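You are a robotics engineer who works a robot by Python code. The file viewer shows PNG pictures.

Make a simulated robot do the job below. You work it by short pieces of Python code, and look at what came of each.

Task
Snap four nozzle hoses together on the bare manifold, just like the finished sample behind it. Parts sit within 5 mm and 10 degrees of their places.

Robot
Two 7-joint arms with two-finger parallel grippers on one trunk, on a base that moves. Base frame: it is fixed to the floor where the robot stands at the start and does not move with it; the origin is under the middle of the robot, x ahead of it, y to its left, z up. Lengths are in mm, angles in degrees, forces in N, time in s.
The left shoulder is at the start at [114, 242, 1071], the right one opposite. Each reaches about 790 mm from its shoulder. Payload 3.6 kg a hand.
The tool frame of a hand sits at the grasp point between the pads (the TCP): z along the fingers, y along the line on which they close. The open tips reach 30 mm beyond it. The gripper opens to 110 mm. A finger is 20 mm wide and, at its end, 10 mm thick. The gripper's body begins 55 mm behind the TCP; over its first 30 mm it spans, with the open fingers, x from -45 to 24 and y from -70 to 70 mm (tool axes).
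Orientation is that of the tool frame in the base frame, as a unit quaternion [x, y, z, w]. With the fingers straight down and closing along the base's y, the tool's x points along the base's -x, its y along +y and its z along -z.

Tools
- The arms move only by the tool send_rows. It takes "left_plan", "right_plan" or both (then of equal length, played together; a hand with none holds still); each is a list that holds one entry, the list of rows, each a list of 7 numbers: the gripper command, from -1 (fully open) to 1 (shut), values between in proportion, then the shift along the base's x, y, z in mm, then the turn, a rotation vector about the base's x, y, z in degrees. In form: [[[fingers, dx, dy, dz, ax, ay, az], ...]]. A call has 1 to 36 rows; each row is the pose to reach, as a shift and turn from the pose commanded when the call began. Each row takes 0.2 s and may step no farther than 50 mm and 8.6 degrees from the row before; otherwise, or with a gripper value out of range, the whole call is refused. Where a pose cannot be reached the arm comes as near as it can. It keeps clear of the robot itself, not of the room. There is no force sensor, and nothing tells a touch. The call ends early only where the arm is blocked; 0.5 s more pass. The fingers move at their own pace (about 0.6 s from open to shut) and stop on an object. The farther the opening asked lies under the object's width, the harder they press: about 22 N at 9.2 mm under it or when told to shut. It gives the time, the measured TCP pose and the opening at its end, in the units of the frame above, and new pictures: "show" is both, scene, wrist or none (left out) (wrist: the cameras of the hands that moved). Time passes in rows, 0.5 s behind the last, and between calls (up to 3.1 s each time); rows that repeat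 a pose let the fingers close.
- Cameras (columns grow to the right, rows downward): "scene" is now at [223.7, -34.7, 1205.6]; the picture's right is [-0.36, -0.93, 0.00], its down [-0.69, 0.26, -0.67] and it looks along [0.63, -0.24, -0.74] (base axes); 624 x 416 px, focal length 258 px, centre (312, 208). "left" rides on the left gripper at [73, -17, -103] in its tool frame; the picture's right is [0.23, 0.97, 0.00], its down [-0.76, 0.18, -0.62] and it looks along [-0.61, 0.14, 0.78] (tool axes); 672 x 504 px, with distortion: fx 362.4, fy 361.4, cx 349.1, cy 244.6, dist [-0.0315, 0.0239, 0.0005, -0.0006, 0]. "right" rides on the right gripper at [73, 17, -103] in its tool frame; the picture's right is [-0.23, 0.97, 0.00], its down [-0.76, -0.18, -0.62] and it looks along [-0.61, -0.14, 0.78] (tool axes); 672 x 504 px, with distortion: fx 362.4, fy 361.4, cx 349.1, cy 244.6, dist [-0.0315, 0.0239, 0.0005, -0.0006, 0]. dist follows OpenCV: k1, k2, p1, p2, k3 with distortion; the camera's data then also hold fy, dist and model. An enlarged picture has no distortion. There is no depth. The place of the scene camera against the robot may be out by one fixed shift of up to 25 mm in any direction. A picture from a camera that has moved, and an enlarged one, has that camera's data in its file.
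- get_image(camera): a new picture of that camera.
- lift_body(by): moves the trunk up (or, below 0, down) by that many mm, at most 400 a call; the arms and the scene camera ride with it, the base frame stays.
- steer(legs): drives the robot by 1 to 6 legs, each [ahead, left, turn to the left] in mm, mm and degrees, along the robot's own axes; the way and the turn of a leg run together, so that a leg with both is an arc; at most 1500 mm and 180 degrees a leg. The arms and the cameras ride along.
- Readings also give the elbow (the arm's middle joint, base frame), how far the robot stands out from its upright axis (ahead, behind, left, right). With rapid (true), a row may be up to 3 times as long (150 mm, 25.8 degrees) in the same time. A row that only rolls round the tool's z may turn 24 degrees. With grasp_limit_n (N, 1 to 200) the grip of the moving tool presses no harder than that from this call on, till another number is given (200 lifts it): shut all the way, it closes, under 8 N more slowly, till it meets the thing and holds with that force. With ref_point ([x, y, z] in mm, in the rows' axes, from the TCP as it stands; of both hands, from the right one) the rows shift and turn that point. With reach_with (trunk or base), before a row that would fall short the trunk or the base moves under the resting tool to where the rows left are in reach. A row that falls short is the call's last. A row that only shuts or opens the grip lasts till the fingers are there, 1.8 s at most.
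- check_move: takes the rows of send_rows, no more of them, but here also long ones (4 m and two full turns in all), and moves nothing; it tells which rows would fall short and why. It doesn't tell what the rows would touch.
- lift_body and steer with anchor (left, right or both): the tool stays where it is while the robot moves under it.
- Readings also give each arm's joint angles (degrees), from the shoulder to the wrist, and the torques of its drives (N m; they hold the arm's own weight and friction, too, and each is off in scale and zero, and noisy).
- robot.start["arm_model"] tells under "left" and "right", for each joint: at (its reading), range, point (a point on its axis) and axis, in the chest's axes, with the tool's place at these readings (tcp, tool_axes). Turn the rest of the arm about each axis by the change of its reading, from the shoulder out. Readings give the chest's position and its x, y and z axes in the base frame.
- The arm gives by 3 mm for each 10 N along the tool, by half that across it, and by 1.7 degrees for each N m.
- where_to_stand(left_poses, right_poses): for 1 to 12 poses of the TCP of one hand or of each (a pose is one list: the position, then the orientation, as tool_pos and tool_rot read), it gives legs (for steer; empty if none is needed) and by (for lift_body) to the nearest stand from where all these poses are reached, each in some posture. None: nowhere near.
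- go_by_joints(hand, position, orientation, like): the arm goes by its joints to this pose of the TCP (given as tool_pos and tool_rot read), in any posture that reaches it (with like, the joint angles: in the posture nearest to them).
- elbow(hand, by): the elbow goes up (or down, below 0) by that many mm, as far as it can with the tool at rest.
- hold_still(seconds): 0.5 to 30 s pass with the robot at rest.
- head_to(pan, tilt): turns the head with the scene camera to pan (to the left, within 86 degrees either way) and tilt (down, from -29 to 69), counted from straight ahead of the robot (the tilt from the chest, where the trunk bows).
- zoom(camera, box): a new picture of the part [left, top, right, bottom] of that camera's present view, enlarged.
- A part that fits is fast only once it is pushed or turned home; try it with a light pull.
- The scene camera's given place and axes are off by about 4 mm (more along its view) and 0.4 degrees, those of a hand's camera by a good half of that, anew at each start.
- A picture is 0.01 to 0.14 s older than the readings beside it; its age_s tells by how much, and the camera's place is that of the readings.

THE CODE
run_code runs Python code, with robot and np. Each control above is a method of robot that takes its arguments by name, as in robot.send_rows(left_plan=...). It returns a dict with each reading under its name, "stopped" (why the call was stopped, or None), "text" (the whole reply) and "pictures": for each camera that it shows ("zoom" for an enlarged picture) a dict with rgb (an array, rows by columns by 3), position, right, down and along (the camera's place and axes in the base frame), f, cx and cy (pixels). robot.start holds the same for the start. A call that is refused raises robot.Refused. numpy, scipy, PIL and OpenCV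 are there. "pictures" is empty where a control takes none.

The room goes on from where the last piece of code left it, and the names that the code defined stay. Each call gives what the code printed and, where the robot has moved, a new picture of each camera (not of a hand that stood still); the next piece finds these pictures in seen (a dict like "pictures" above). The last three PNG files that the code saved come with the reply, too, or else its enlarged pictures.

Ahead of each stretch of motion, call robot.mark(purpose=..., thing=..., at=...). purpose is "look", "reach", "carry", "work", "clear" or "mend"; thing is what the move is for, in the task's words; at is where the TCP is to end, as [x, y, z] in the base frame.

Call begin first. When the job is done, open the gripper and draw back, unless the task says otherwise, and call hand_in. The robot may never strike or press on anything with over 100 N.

Request:
begin()

```text
The code runs in /workdir/runs/start0.
time_s: 0.0
left_tool_pos: [458.4, 150.6, 1083.0]
left_tool_rot: [0.0, 1.0, 0.0, 0.0]
left_width: 110.0
left_joint angles: [142.1, 37.0, -97.9, 105.8, 162.1, -118.4, 108.5]
left_joint torques: [11.22, -0.47, 5.62, -2.74, 0.09, 0.07, 0.11]
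left_elbow: [332.2, 408.6, 1228.5]
right_tool_pos: [339.9, -233.2, 1029.7]
right_tool_rot: [0.0, 1.0, 0.0, 0.0]
right_width: 110.2
right_joint angles: [122.1, 61.1, -71.3, 138.1, -107.8, 132.9, -146.3]
right_joint torques: [9.44, -1.96, 4.08, -3.17, 0.04, -0.07, 0.01]
right_elbow: [279.4, -501.6, 1128.6]
trunk travel left (down, up): [-189.0, 574.0]
robot x, y, heading: [-1.3, 2.6, 0.2]
stands out: [513.0, 270.0, 471.0, 569.0]
chest position: [94.5, -0.4, 1076.6]
chest axes: [[0.9644, 0.0, -0.2646], [0.0, 1.0, 0.0001], [0.2646, -0.0001, 0.9644]]
head pan, tilt: [-20.9, 47.5]
at 0 s; pictures: scene, right, left
```

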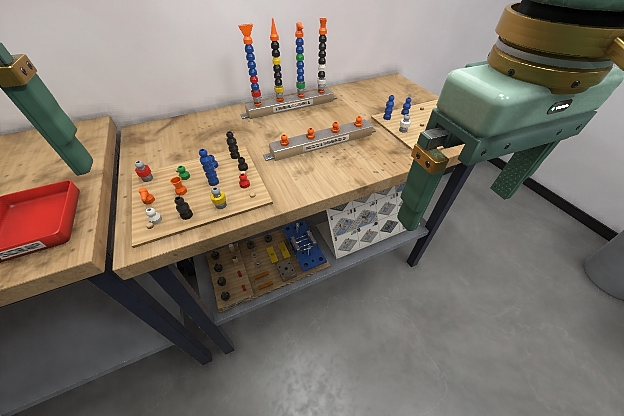

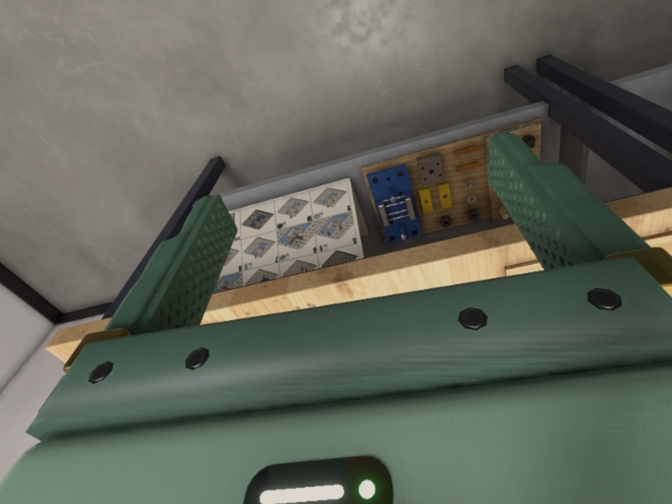

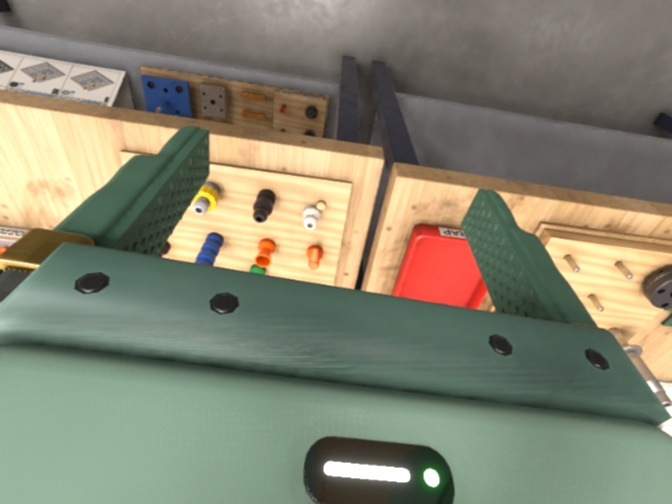

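```python
import numpy as np, cv2
from PIL import Image
print(robot.start.keys())
print(robot.start['text'])
print(robot.start['arm_model'])
for k,v in robot.start['pictures'].items():
    print(k,{a:b for a,b in v.items() if a!='rgb'})
def save(p,name):
    Image.fromarray(p['rgb']).save(name)
z1=robot.zoom(camera='scene',box=[220,10,370,120])['pictures']['zoom']
z2=robot.zoom(camera='scene',box=[120,120,280,250])['pictures']['zoom']
z3=robot.zoom(camera='scene',box=[350,75,460,165])['pictures']['zoom']
print({a:b for a,b in z1.items() if a!='rgb'},z1['rgb'].shape)
```

```text
dict_keys(['stopped', 'text', 'time_s', 'left_tool_pos', 'left_tool_rot', 'left_width', 'left_joint angles', 'left_joint torques', 'left_elbow', 'right_tool_pos', 'right_tool_rot', 'right_width', 'right_joint angles', 'right_joint torques', 'right_elbow', 'trunk travel left (down, up)', 'robot x, y, heading', 'stands out', 'chest position', 'chest axes', 'head pan, tilt', 'pictures', 'arm_model'])
time_s: 0.0
left_tool_pos: [458.4, 150.6, 1083.0]
left_tool_rot: [0.0, 1.0, 0.0, 0.0]
left_width: 110.0
left_joint angles: [142.1, 37.0, -97.9, 105.8, 162.1, -118.4, 108.5]
left_joint torques: [11.22, -0.47, 5.62, -2.74, 0.09, 0.07, 0.11]
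left_elbow: [332.2, 408.6, 1228.5]
right_tool_pos: [339.9, -233.2, 1029.7]
right_tool_rot: [0.0, 1.0, 0.0, 0.0]
right_width: 110.2
right_joint angles: [122.1, 61.1, -71.3, 138.1, -107.8, 132.9, -146.3]
right_joint torques: [9.44, -1.96, 4.08, -3.17, 0.04, -0.07, 0.01]
right_elbow: [279.4, -501.6, 1128.6]
trunk travel left (down, up): [-189.0, 574.0]
robot x, y, heading: [-1.3, 2.6, 0.2]
stands out: [513.0, 270.0, 471.0, 569.0]
chest position: [94.5, -0.4, 1076.6]
chest axes: [[0.9644, 0.0, -0.2646], [0.0, 1.0, 0.0001], [0.2646, -0.0001, 0.9644]]
head pan, tilt: [-20.9, 47.5]
{'left': {'at': [142.14, 37.02, -97.94, 105.8, 162.06, -118.44, 108.52], 'range': [[-66.0, 170.0], [-23.0, 147.0], [-147.0, 147.0], [2.0, 144.0], [-164.0, 164.0], [-164.0, 164.0], [-172.0, 172.0]], 'point': [[19.3, 173.7, 0.1], [19.3, 241.8, 0.1], [65.1, 298.1, 59.2], [185.9, 406.6, 208.1], [233.2, 332.0, 247.3], [296.6, 150.9, 286.5], [311.2, 150.9, 233.5]], 'axis': [[0.0, -1.0, 0.0001], [-0.7899, 0.0, 0.6132], [-0.4896, -0.6022, -0.6306], [0.7313, 0.1103, -0.6731], [-0.3236, 0.9248, -0.2], [-0.9244, 0.2746, 0.2646], [-0.265, 0.0002, 0.9642]], 'slides': [False, False, False, False, False, False, False], 'tcp': [347.0, 150.8, 103.3], 'tool_axes': [[-0.9643, -0.0008, -0.265], [-0.0007, 1.0, -0.0004], [0.265, -0.0002, -0.9642]]}, 'right': {'at': [122.08, 61.09, -71.33, 138.12, -107.79, 132.92, -146.31], 'range': [[-66.0, 170.0], [-23.0, 147.0], [-147.0, 147.0], [2.0, 144.0], [-164.0, 164.0], [-164.0, 164.0], [-172.0, 172.0]], 'point': [[19.3, -173.6, 0.1], [19.3, -241.7, 0.2], [57.6, -323.6, 24.2], [162.6, -501.4, 101.1], [186.7, -420.3, 147.7], [196.6, -232.7, 203.3], [211.2, -232.7, 150.3]], 'axis': [[0.0, -1.0, 0.0001], [0.5316, -0.0001, -0.847], [0.4095, -0.8754, 0.257], [-0.7409, -0.1547, 0.6535],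 [0.0505, 0.9575, 0.2839], [-0.3308, 0.7205, -0.6095], [0.2646, 0.0, -0.9643]], 'slides': [False, False, False, False, False, False, False], 'tcp': [246.9, -232.7, 20.1], 'tool_axes': [[-0.9643, 0.0, -0.2647], [0.0, 1.0, 0.0], [0.2646, 0.0, -0.9643]]}}
scene {'position': array([ 223.7,  -34.7, 1205.6]), 'right': array([-3.572e-01, -9.340e-01,  2.000e-04]), 'down': array([-0.6893,  0.2635, -0.6749]), 'along': array([ 0.6303, -0.2412, -0.7379]), 'f': 258.4, 'cx': 312.0, 'cy': 208.0, 'age_s': 0.035}
right {'position': array([ 267.6, -214.2, 1131.9]), 'right': array([ 0.2274,  0.9737, -0.    ]), 'down': array([ 0.7614, -0.1778,  0.6234]), 'along': array([ 0.607 , -0.1418, -0.7819]), 'f': 362.4, 'cx': 349.1, 'cy': 244.6, 'fy': 361.4, 'dist': array([-0.0315,  0.0239,  0.0005, -0.0006,  0.    ]), 'model': 'radial', 'age_s': 0.047}
left {'position': array([ 385. ,  134.4, 1185.5]), 'right': array([-0.228 ,  0.9737, -0.0011]), 'down': array([0.762 , 0.179 , 0.6224]), 'along': array([ 0.6062,  0.141 , -0.7827]), 'f': 362.4, 'cx': 349.1, 'cy': 244.6, 'fy': 361.4, 'dist': array([-0.0315,  0.0239,  0.0005, -0.0006,  0.    ]), 'model': 'radial', 'age_s': 0.052}
{'position': array([ 223.7,  -34.7, 1205.6]), 'right': array([-3.572e-01, -9.340e-01,  2.000e-04]), 'down': array([-0.6893,  0.2635, -0.6749]), 'along': array([ 0.6303, -0.2412, -0.7379]), 'f': 977.1, 'cx': 376.3, 'cy': 748.8, 'age_s': 0.035} (416, 624, 3)
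at 0 s; pictures: 002_zoom.png, 003_zoom.png, 004_zoom.png
```

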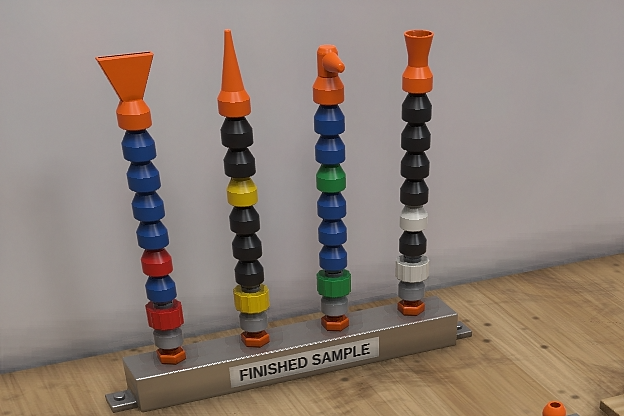

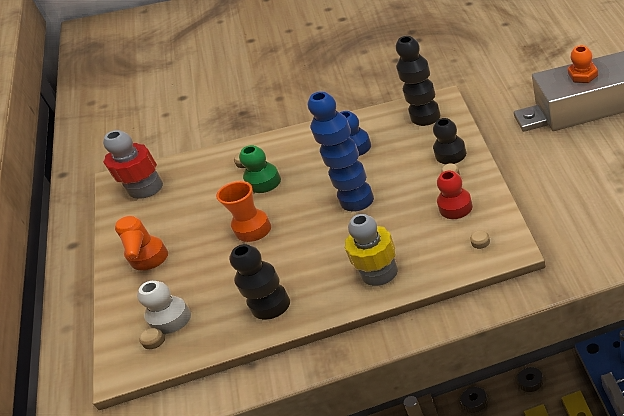

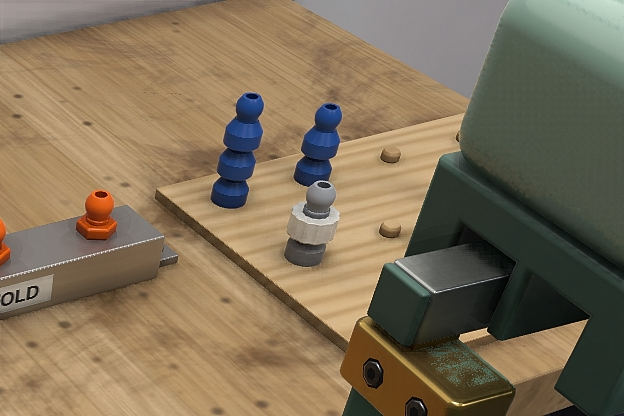

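```python
za=robot.zoom(camera='scene',box=[225,12,335,62])['pictures']['zoom']
zb=robot.zoom(camera='scene',box=[235,55,340,125])['pictures']['zoom']
zc=robot.zoom(camera='scene',box=[255,105,385,175])['pictures']['zoom']
```

```text
at 0 s; pictures: 005_zoom.png, 006_zoom.png, 007_zoom.png
```

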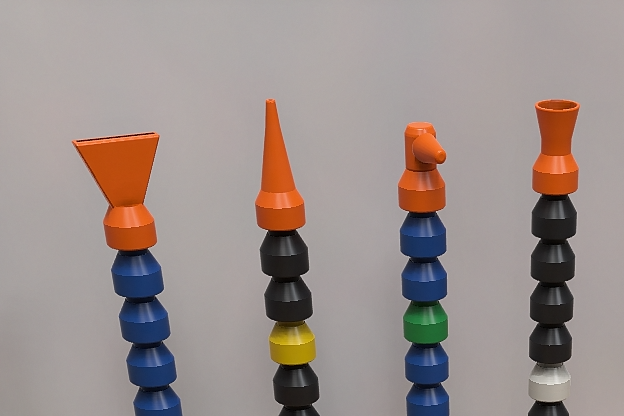

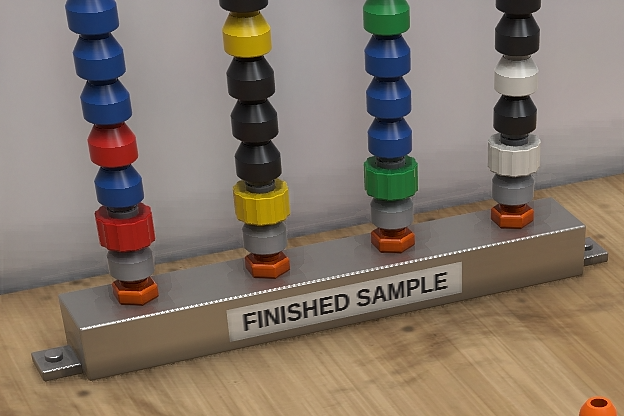

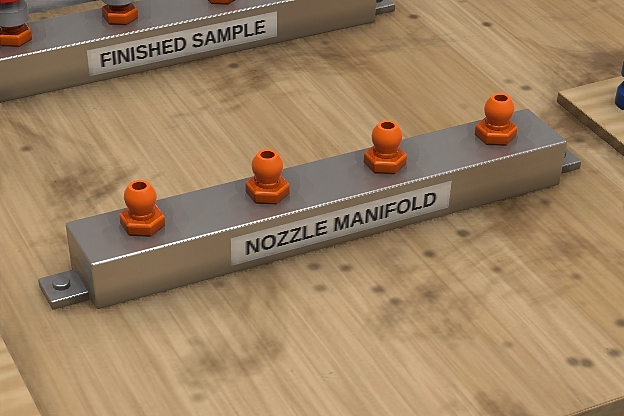

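```python
zl=robot.zoom(camera='left',box=[170,150,370,300])['pictures']['zoom']
zs=robot.zoom(camera='scene',box=[125,150,235,235])['pictures']['zoom']
zs2=robot.zoom(camera='scene',box=[180,120,285,215])['pictures']['zoom']
for z in (zl,zs,zs2): print({a:b for a,b in z.items() if a!='rgb'},z['rgb'].shape)
```

```text
{'position': array([ 385. ,  134.4, 1185.5]), 'right': array([-0.228 ,  0.9737, -0.0011]), 'down': array([0.762 , 0.179 , 0.6224]), 'along': array([ 0.6062,  0.141 , -0.7827]), 'f': 1209.5, 'cx': 601.9, 'cy': 319.2, 'age_s': 0.052} (506, 672, 3)
{'position': array([ 223.7,  -34.7, 1205.6]), 'right': array([-3.572e-01, -9.340e-01,  2.000e-04]), 'down': array([-0.6893,  0.2635, -0.6749]), 'along': array([ 0.6303, -0.2412, -0.7379]), 'f': 1264.4, 'cx': 958.0, 'cy': 283.9, 'age_s': 0.035} (416, 624, 3)
{'position': array([ 223.7,  -34.7, 1205.6]), 'right': array([-3.572e-01, -9.340e-01,  2.000e-04]), 'down': array([-0.6893,  0.2635, -0.6749]), 'along': array([ 0.6303, -0.2412, -0.7379]), 'f': 1131.3, 'cx': 660.1, 'cy': 385.3, 'age_s': 0.035} (416, 624, 3)
at 0 s; pictures: 008_zoom.png, 009_zoom.png, 010_zoom.png
```

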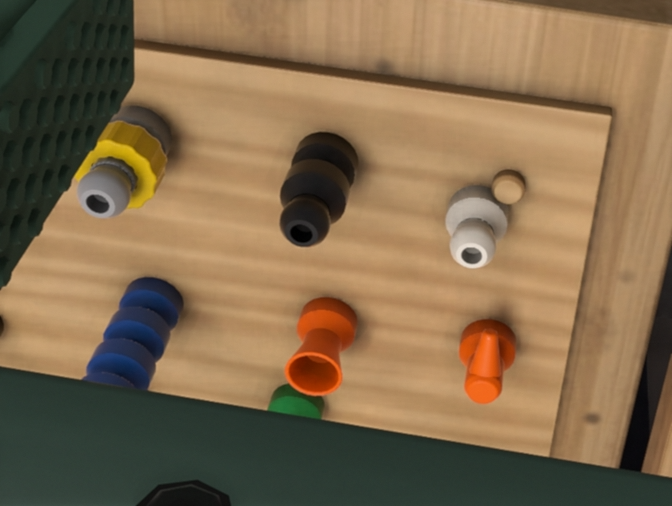

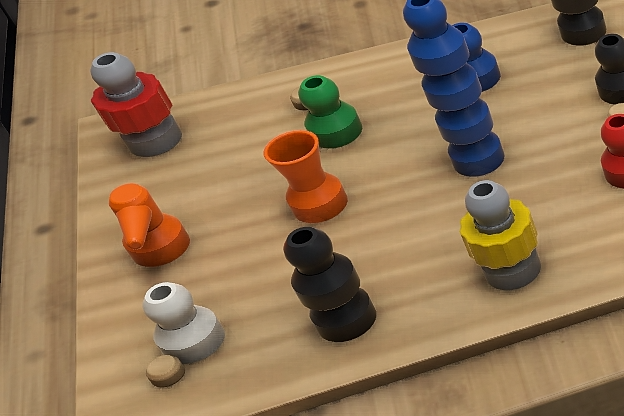

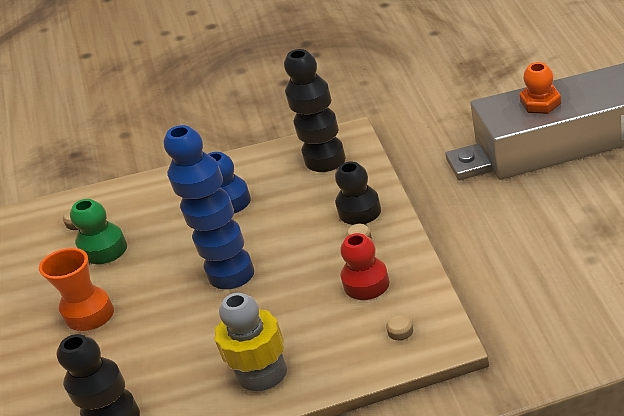

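```python
def ray(p,u,v):
    if 'dist' in p and p.get('dist') is not None:
        K=np.array([[p['f'],0,p['cx']],[0,p.get('fy',p['f']),p['cy']],[0,0,1]])
        x,y=cv2.undistortPoints(np.array([[[u,v]]],float),K,np.array(p['dist'],float))[0,0]
    else:
        x=(u-p['cx'])/p['f']; y=(v-p['cy'])/p.get('fy',p['f'])
    d=np.array(p['along'])+x*np.array(p['right'])+y*np.array(p['down'])
    return np.array(p['position'],float),d/np.linalg.norm(d)
def tri(*rs):
    A=np.zeros((3,3));b=np.zeros(3)
    for o,d in rs:
        M=np.eye(3)-np.outer(d,d);A+=M;b+=M@o
    P=np.linalg.solve(A,b)
    return P,[ (np.eye(3)-np.outer(d,d))@(P-o) for o,d in rs]
def onz(r,z):
    o,d=r; return o+d*(z-o[2])/d[2]
def onx(r,x):
    o,d=r; return o+d*(x-o[0])/d[0]
np.set_printoptions(precision=1,suppress=True)
for n,a,b in [('yv',(97,203),(484,189)),('k2',(301,234),(303,237)),('w',(471,254),(162,292)),('peg',(508,186),(164,367)),('flare',(314,374),(291,146))]:
    P,e=tri(ray(zl,*a),ray(zs,*b));print(n,P,e)
P,e=tri(ray(zl,611,114),ray(z2,94,403));print('corner',P,e)
```

```text
yv [646.5  15.1 843. ] [array([ 3.4, -3.2,  3.6]), array([-3.4,  3.2, -3.6])]
k2 [639.4  84.4 847.6] [array([ 3.2, -3.1,  2.8]), array([-3.2,  3.1, -2.8])]
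w [644.9 142.5 832.8] [array([ 3.4, -3.2,  2.3]), array([-3.4,  3.2, -2.3])]
peg [628.3 151.4 809.2] [array([ 3.4, -3.3,  2. ]), array([-3.4,  3.3, -2. ])]
flare [716.   92.1 833.6] [array([ 3.5, -3.3,  3.5]), array([-3.5,  3.3, -3.5])]
corner [592.1 182.2 805. ] [array([ 2.9, -2.8,  1.2]), array([-2.9,  2.8, -1.2])]
at 0 s; pictures: none, as the robot has not moved
```

```python
cl=robot.zoom(camera='left',box=[130,45,350,160])['pictures']['zoom']
cr=robot.zoom(camera='right',box=[350,115,560,285])['pictures']['zoom']
cs=robot.zoom(camera='scene',box=[200,210,340,320])['pictures']['zoom']
```

```text
at 0 s; pictures: 011_zoom.png, 012_zoom.png, 013_zoom.png
```

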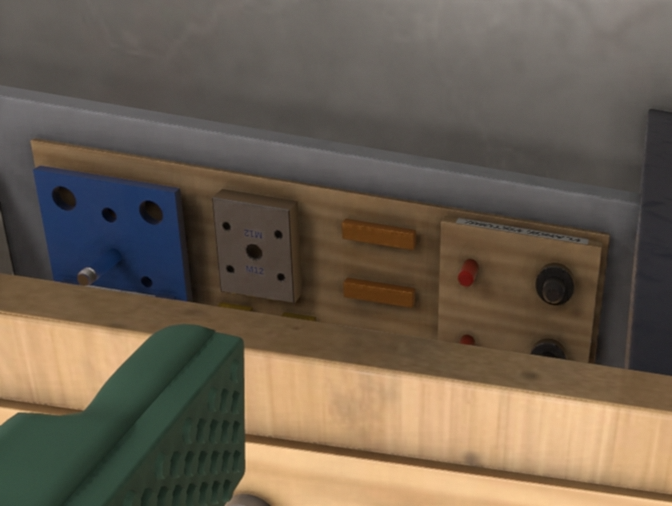

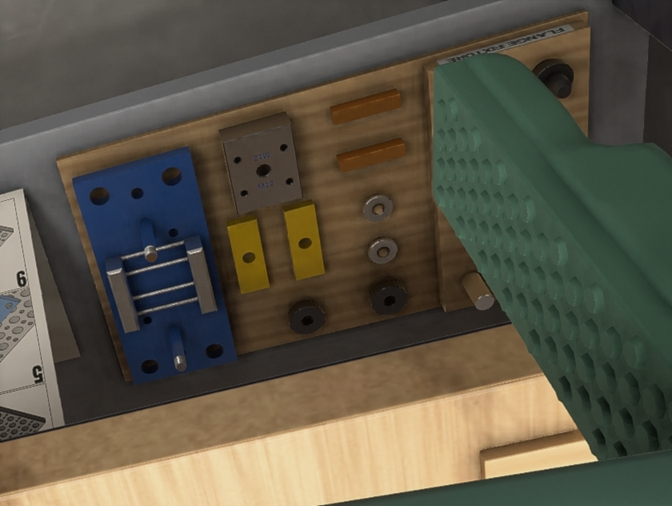

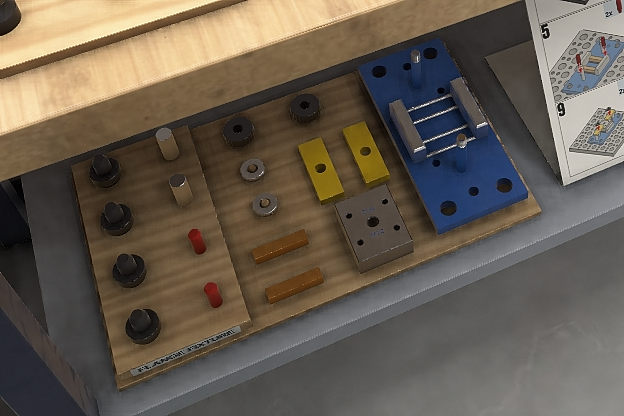

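```python
def proj(p,P):
    q=np.array(P,float)-np.array(p['position'])
    x=q@np.array(p['right']);y=q@np.array(p['down']);z=q@np.array(p['along'])
    x=x/z;y=y/z
    if p.get('dist') is not None:
        k1,k2,p1,p2,k3=p['dist'];r2=x*x+y*y;f=1+k1*r2+k2*r2*r2+k3*r2**3
        x,y=x*f+2*p1*x*y+p2*(r2+2*x*x),y*f+p1*(r2+2*y*y)+2*p2*x*y
    return np.stack([p['cx']+p['f']*x,p['cy']+p.get('fy',p['f'])*y],-1)
f1=robot.zoom(camera='scene',box=[40,120,130,185])['pictures']['zoom']
f2=robot.zoom(camera='scene',box=[385,140,540,240])['pictures']['zoom']
for n,a,b,c in [('m12',(254,251),(263,170),(373,221)),('A',(150,211),(172,175),(448,208)),('B',(64,197),(99,195),(504,185)),('C',(109,214),(137,193),(474,191))]:
    P,e=tri(ray(cl,*a),ray(cr,*b));o,d=ray(cs,*c);print(n,P,e[0],(np.eye(3)-np.outer(d,d))@(P-o),d*10)
def box(p,c,sy,name):
    im=p['rgb'].copy()
    for s in sy:
        pts=np.array([[c[0]+dx,c[1]+s*yy,c[2]-30] for dx,yy in [(-10,55),(10,55),(10,65),(-10,65)]])
        cv2.polylines(im,[proj(p,pts).round().astype(np.int32)],True,(255,0,0),1)
    Image.fromarray(im).save(name)
box(f1,robot.start['left_tool_pos'],[-1],'a.png');box(f2,robot.start['right_tool_pos'],[1,-1],'b.png')
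```

```text
m12 [ 707.4 -112.8  336.4] [ 1.4 -0.6  0.7] [-4.4  5.2 -3. ] [ 4.9 -0.8 -8.7]
A [ 694.5 -186.5  338. ] [ 1.  -0.4  0.5] [-3.6  5.4 -2.9] [ 4.7 -1.6 -8.7]
B [ 700.  -248.4  335.4] [ 1.2 -0.5  0.7] [-3.6  6.2 -3.6] [ 4.7 -2.2 -8.5]
C [ 704.8 -217.1  336.2] [ 1.4 -0.6  0.8] [-3.1  6.4 -3.1] [ 4.8 -1.9 -8.6]
at 0 s; pictures: a.png, b.png
```

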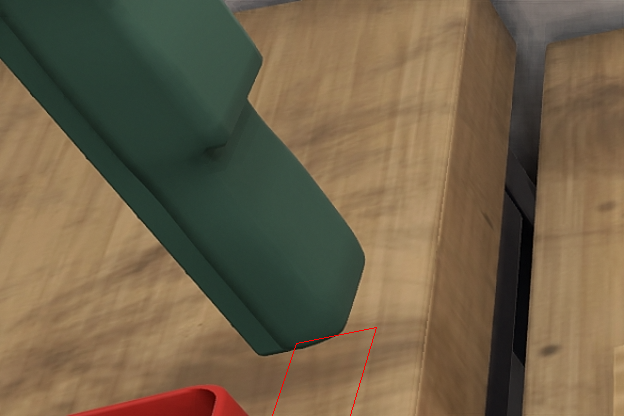

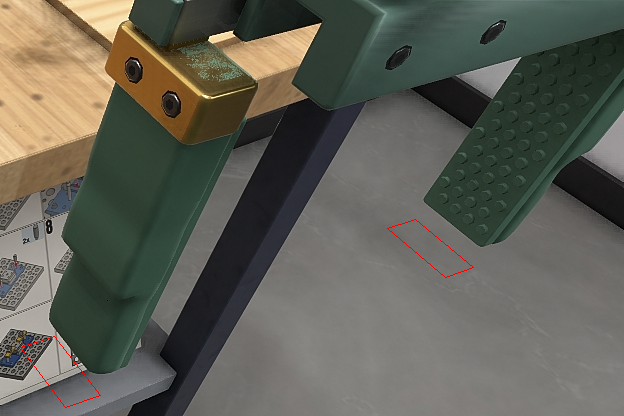

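```python
from scipy.optimize import least_squares
from scipy.spatial.transform import Rotation as Rot
def adj(p,dp,dr=(0,0,0)):
    R=Rot.from_rotvec(np.radians(dr)).as_matrix()
    q=dict(p);q['position']=np.array(p['position'])+dp
    for k in('right','down','along'):q[k]=R@np.array(p[k])
    return q
L=np.array(robot.start['left_tool_pos']);Rr=np.array(robot.start['right_tool_pos'])
known=[(f2,(425,201),Rr+[9.5,-55.1,-30]),(f2,(481,246),Rr+[-9.5,-55.1,-30]),(f1,(261,355),L+[-9.5,-55,-30])]
multi=[[('l',zl,a),('s',zs,b)] for a,b in [((97,203),(484,189)),((301,234),(303,237)),((471,254),(162,292)),((508,186),(164,367)),((314,374),(291,146))]]
multi+=[[('l',cl,a),('r',cr,b),('s',cs,c)] for a,b,c in [((254,251),(263,170),(373,221)),((150,211),(172,175),(448,208)),((64,197),(99,195),(504,185)),((109,214),(137,193),(474,191))]]
def res(x,pr=False):
    C={'s':(x[0:3],x[3:6]),'l':(x[6:9],x[9:12]),'r':(x[12:15],x[15:18])}
    r=[]
    for p,uv,P in known:
        o,d=ray(adj(p,*C['s']),*uv);r+=list((np.eye(3)-np.outer(d,d))@(P-o)/1.0)
    for m in multi:
        P,e=tri(*[ray(adj(p,*C[c]),*uv) for c,p,uv in m])
        if pr:print(P,e)
        r+=list(np.concatenate(e)/0.5)
    r+=list(x[0:3]/15)+list(x[3:6]/0.3)+list(x[6:9]/1.5)+list(x[9:12]/0.15)+list(x[12:15]/1.5)+list(x[15:18]/0.15)
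    return np.array(r)
s=least_squares(res,np.zeros(18));np.set_printoptions(precision=2,suppress=True);print(s.x.reshape(-1,3),res(s.x,True)[:9])
SC=(s.x[0:3],s.x[3:6])
```

```text
[644.71  17.29 839.66] [array([ 0.1 , -0.09,  0.1 ]), array([-0.1 ,  0.09, -0.1 ])]
[640.16  86.4  841.21] [array([-0.15,  0.14, -0.13]), array([ 0.15, -0.14,  0.13])]
[648.54 145.36 822.99] [array([-0.01,  0.01, -0.01]), array([ 0.01, -0.01,  0.01])]
[632.28 154.5  798.39] [array([ 0.12, -0.11,  0.07]), array([-0.12,  0.11, -0.07])]
[716.7   94.38 827.55] [array([ 0.04, -0.04,  0.04]), array([-0.04,  0.04, -0.04])]
[ 707.29 -112.73  337.29] [array([ 0.11, -0.02,  0.05]), array([-0.04,  0.07, -0.01]), array([-0.07, -0.05, -0.04])]
[ 694.37 -186.34  338.69] [array([-0.29,  0.25, -0.2 ]), array([ 0.21, -0.01,  0.11]), array([ 0.08, -0.24,  0.09])]
[ 699.88 -248.26  336.52] [array([ 0.12, -0.05,  0.06]), array([0.11, 0.07, 0.06]), array([-0.23, -0.02, -0.12])]
[ 704.6  -217.18  336.72] [array([ 0.03, -0.14,  0.07]), array([-0.31, -0.11, -0.17]), array([0.28, 0.25, 0.1 ])]
[[  0.02   5.63 -10.9 ]
 [ -0.19  -0.     0.19]
 [  0.63  -0.43   0.53]
 [ -0.01  -0.06  -0.03]
 [ -0.29   0.17  -0.13]
 [  0.02   0.05   0.01]] [ 0.23  0.03  0.12 -0.16 -0.04 -0.04  0.08 -0.08  0.05]
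at 0 s; pictures: none, as the robot has not moved
```

```python
def Z(cam,u,v,k=6):
    W,H=(624,416) if cam=='scene' else (672,504)
    w,h=W/k,H/k
    u=min(max(u,w/2),W-w/2);v=min(max(v,h/2),H-h/2)
    p=robot.zoom(camera=cam,box=[u-w/2,v-h/2,u+w/2,v+h/2])['pictures']['zoom']
    return adj(p,*SC) if cam=='scene' else p
def show(p,name,crop=None,s=2,pts=None,lines=None):
    im=p['rgb']
    if crop is None: crop=[0,0,im.shape[1],im.shape[0]]
    x0,y0,x1,y1=crop
    im=cv2.resize(im[y0:y1,x0:x1],None,fx=s,fy=s,interpolation=cv2.INTER_CUBIC)
    T=lambda q:(((proj(p,q)-[x0,y0]+0.5)*s-0.5)*8).round().astype(np.int32)
    if lines is not None:
        for l in lines: cv2.polylines(im,[T(np.array(l))],False,(0,255,255),1,cv2.LINE_AA,3)
    if pts is not None:
        for q in pts: cv2.circle(im,tuple(int(a) for a in T(np.array(q))),16,(255,0,255),-1,cv2.LINE_AA,3)
    if name: Image.fromarray(im).save(name)
    return im
A=Z('scene',215,175);B=Z('scene',285,90);C=Z('scene',285,45)
for p in (A,B,C):print(p['f'],p['cx'],p['cy'])
show(A,'a.png');show(B,'b.png');show(C,'c.png')
```

```text
1548.6 893.4 405.8
1548.6 473.8 915.3
1548.6 473.8 1185.1
at 0 s; pictures: a.png, b.png, c.png
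```

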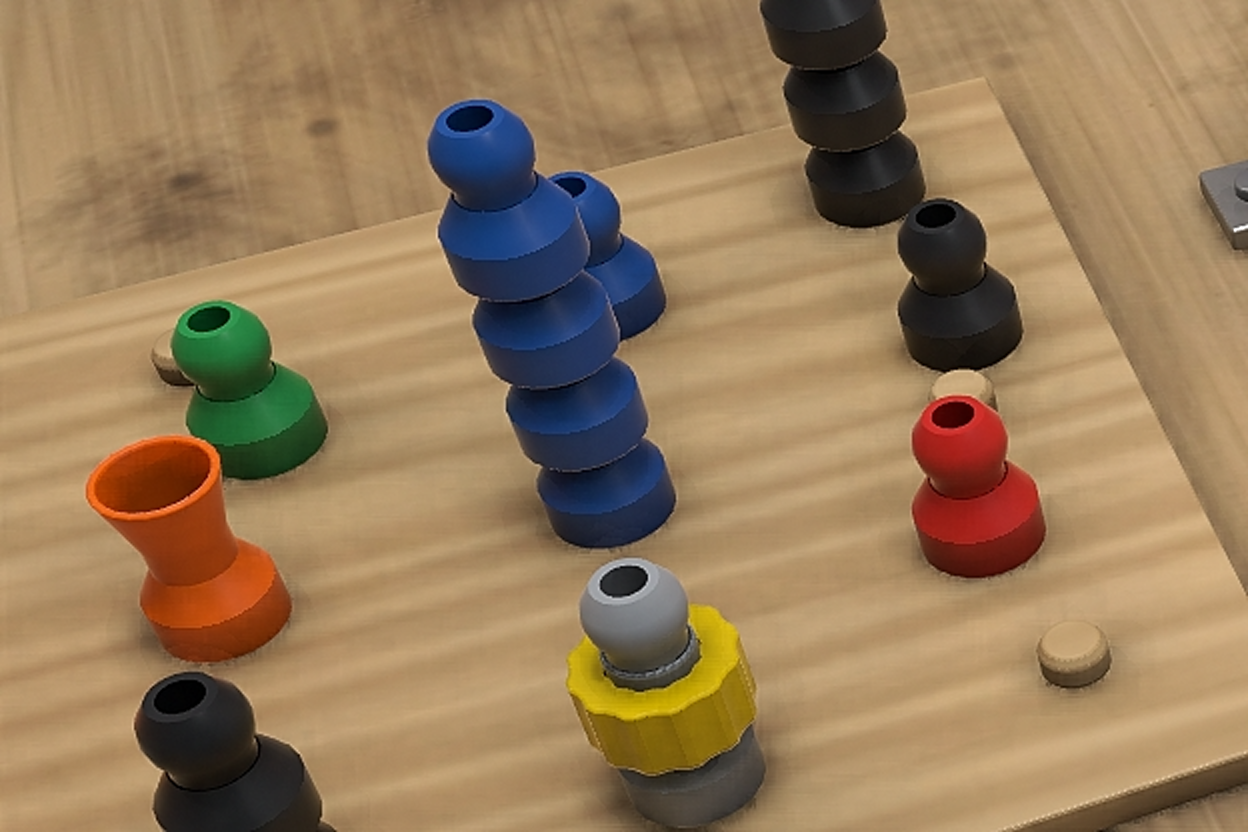

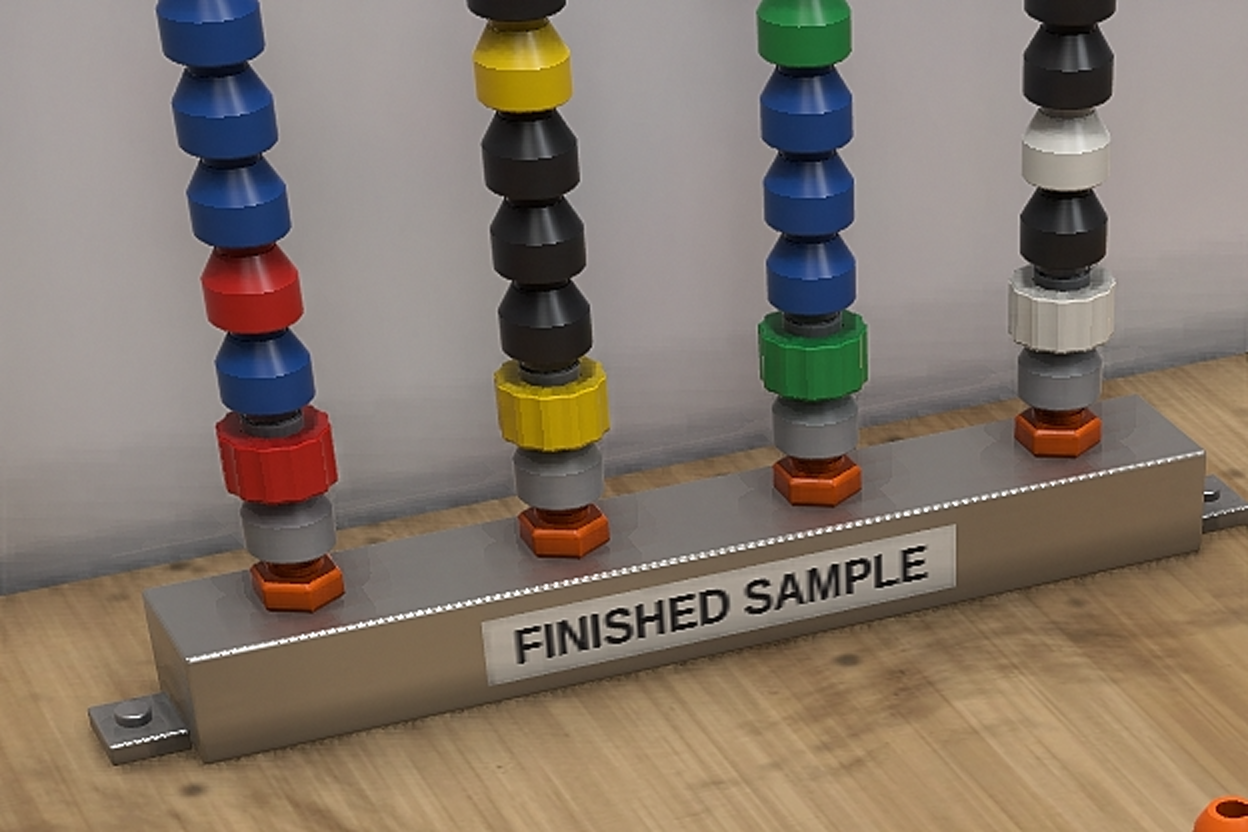

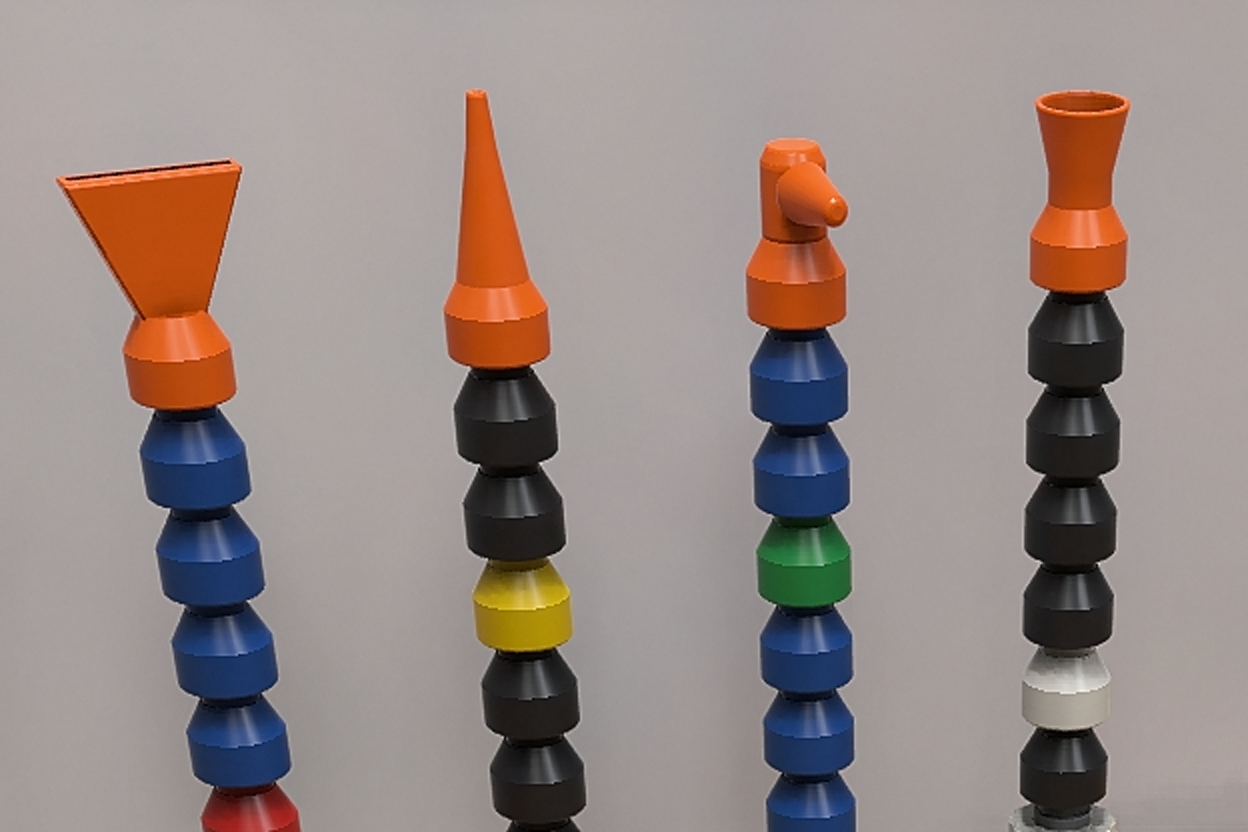

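```python
LC=(s.x[6:9],s.x[9:12])
zlA=adj(zl,*LC); zsA=adj(zs,*SC); z2A=adj(z2,*SC); zcA=adj(zc,*SC); z3A=adj(z3,*SC); z1A=adj(z1,*SC)
D=Z('scene',150,245); E=adj(Z('left',345,170),*LC)
show(D,'a.png');show(E,'b.png')
```

```text
at 0 s; pictures: a.png, b.png
```

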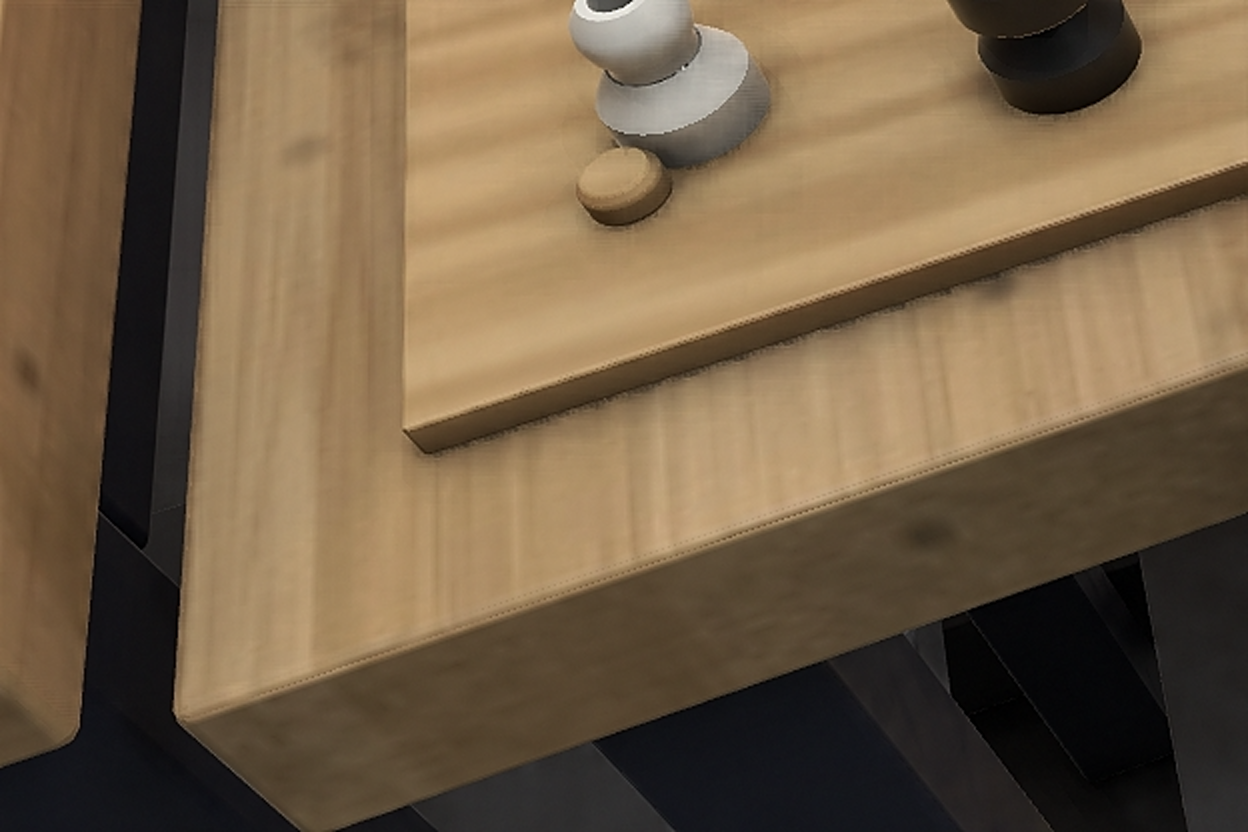

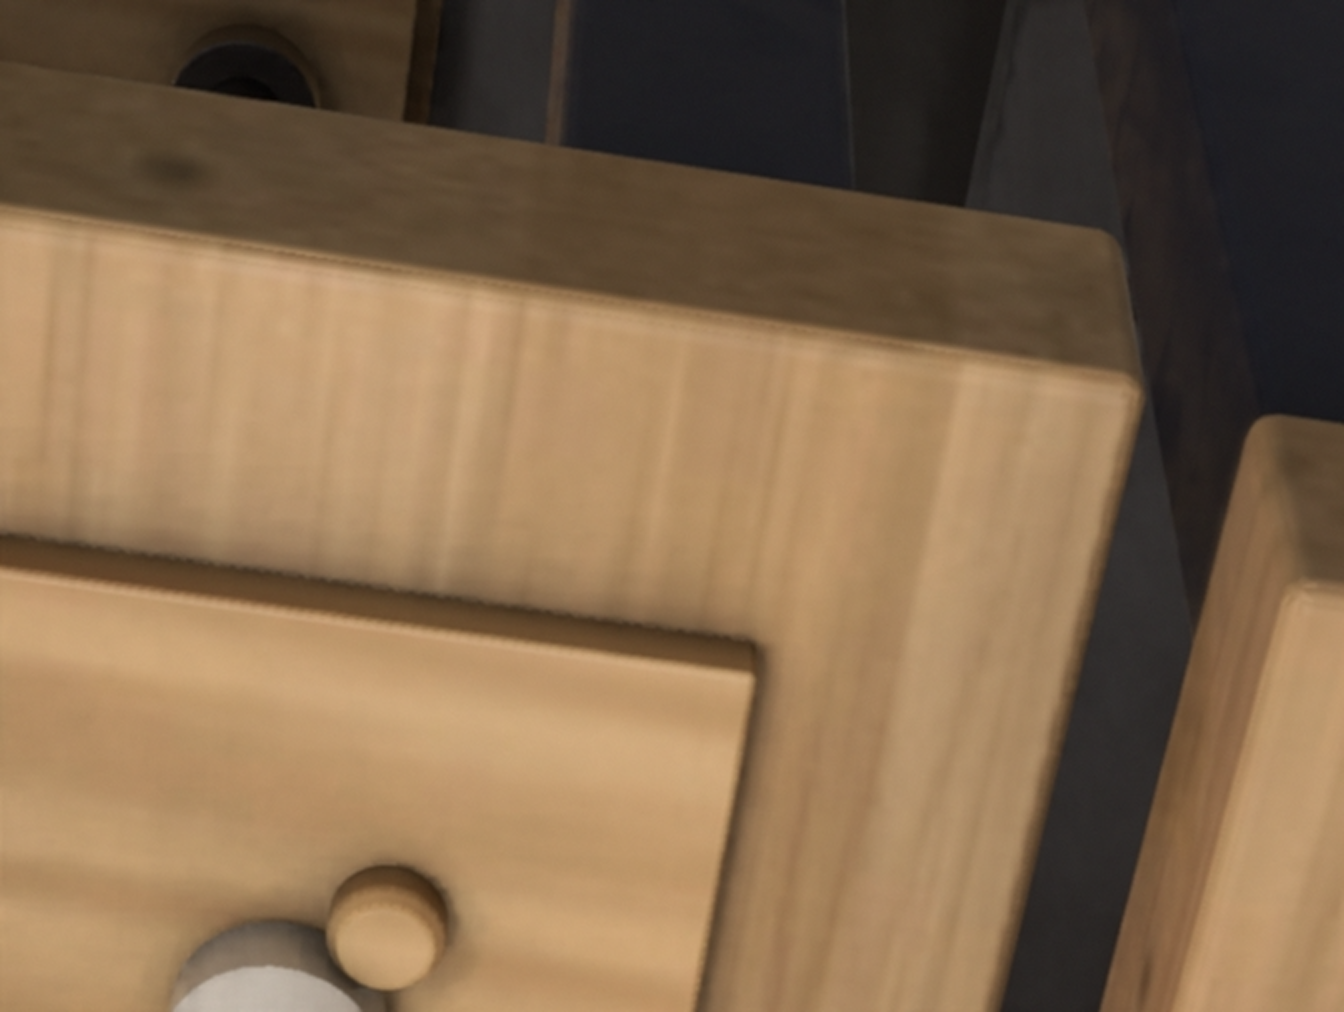

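```python
def r2(p,u,v,s=2,crop=(0,0)): return ray(p,(u+0.5)/s-0.5+crop[0],(v+0.5)/s-0.5+crop[1])
print('board top',tri(r2(D,404,430),r2(E,753,675)))
print('board bot',tri(r2(D,427,453),r2(E,754,645)))
print('table',tri(r2(D,183,717),r2(E,1135,385)))
print('knot',tri(r2(D,930,535),r2(E,173,170)))
zb_=tri(r2(D,404,430),r2(E,753,675))[0][2]; zt=zb_-8
print('board corners',onz(ray(z2A,543,262),zb_),onz(ray(z2A,456,87),zb_),onz(ray(z2A,95,171),zb_),onz(ray(z3A,155,192),zb_))
# manifold bottom corners
m1=onz(ray(zcA,96,306),zt);m2=onz(ray(zcA,561,183),zt);print(m1,m2)
t1=onx(ray(zcA,92,264),m1[0]);t2=onx(ray(zcA,565,142),m2[0]);print(t1,t2)
print(onz(ray(zcA,66,223),t1[2]),onz(ray(zcA,528,110),t1[2]))
s1=onz(r2(B,205,762),zt);s2=onz(r2(B,1199,549),zt);print('sample',s1,s2,onx(r2(B,188,660),s1[0]))
```

```text
board top (array([597.58, 186.78, 791.36]), [array([ 0.43, -0.42,  0.18]), array([-0.43,  0.42, -0.18])])
board bot (array([598.1 , 186.95, 784.18]), [array([ 0.35, -0.34,  0.14]), array([-0.35,  0.34, -0.14])])
table (array([561.86, 217.85, 782.  ]), [array([ 0.44, -0.43,  0.11]), array([-0.44,  0.43, -0.11])])
knot (array([568.3 , 119.51, 766.89]), [array([ 0.31, -0.29,  0.14]), array([-0.31,  0.29, -0.14])])
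board corners [616.19 -86.95 791.36] [840.72 -70.83 791.36] [826.57 203.86 791.36] [ 868.53 -472.87  791.36]
[ 766.52 -133.25  783.36] [ 785.98 -430.46  783.36]
[ 766.52 -133.93  810.36] [ 785.98 -427.6   811.4 ]
[ 808.27 -130.57  810.36] [ 828.45 -426.25  810.36]
sample [1001.73 -115.9   783.36] [1023.09 -411.09  783.36] [1001.73 -116.41  811.4 ]
at 0 s; pictures: none, as the robot has not moved
```

```python
ZB=791.5;ZT=783.5
def circ(c,r,z,ax=None,n=48):
    t=np.linspace(0,2*np.pi,n+1)
    P=np.stack([r*np.cos(t),r*np.sin(t),z+0*t],1)
    if ax is not None: P=P@ax.T
    return P+np.array(c)
def sph(p,c,r):
    c=np.array(c,float);d=c-p['position'];D_=np.linalg.norm(d);d/=D_
    a=np.cross(d,[0,0,1.]);a/=np.linalg.norm(a);b=np.cross(d,a)
    t=np.linspace(0,2*np.pi,49);rr=r*np.sqrt(1-(r/D_)**2)
    return c-d*r*r/D_+rr*(np.outer(np.cos(t),a)+np.outer(np.sin(t),b))
def fitcirc(p,uvs,z=None,r=None,xy=None,s=2,crop=(0,0)):
    # horizontal circle through image points
    def f(x):
        cx,cy,zz,rr=x
        o=[np.linalg.norm(onz(r2(p,u,v,s,crop),zz)[:2]-[cx,cy])-rr for u,v in uvs]
        if z is not None:o.append((zz-z)*100)
        if r is not None:o.append((rr-r)*100)
        if xy is not None:o+=list((np.array([cx,cy])-xy)*100)
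        return o
    z0=z if z is not None else ZB+15
    c0=np.mean([onz(r2(p,u,v,s,crop),z0) for u,v in uvs],0)
    if xy is not None:c0=np.array([*xy,0])
    q=least_squares(f,[c0[0]+3,c0[1],z0,r or 10]);return q.x,np.abs(q.fun).max()
show(A,'a.png',crop=[430,180,550,300],s=8)
show(A,'b.png',crop=[200,30,360,290],s=4)
show(A,'c.png',crop=[265,266,415,416],s=6)
```

```text
at 0 s; pictures: a.png, b.png, c.png
```

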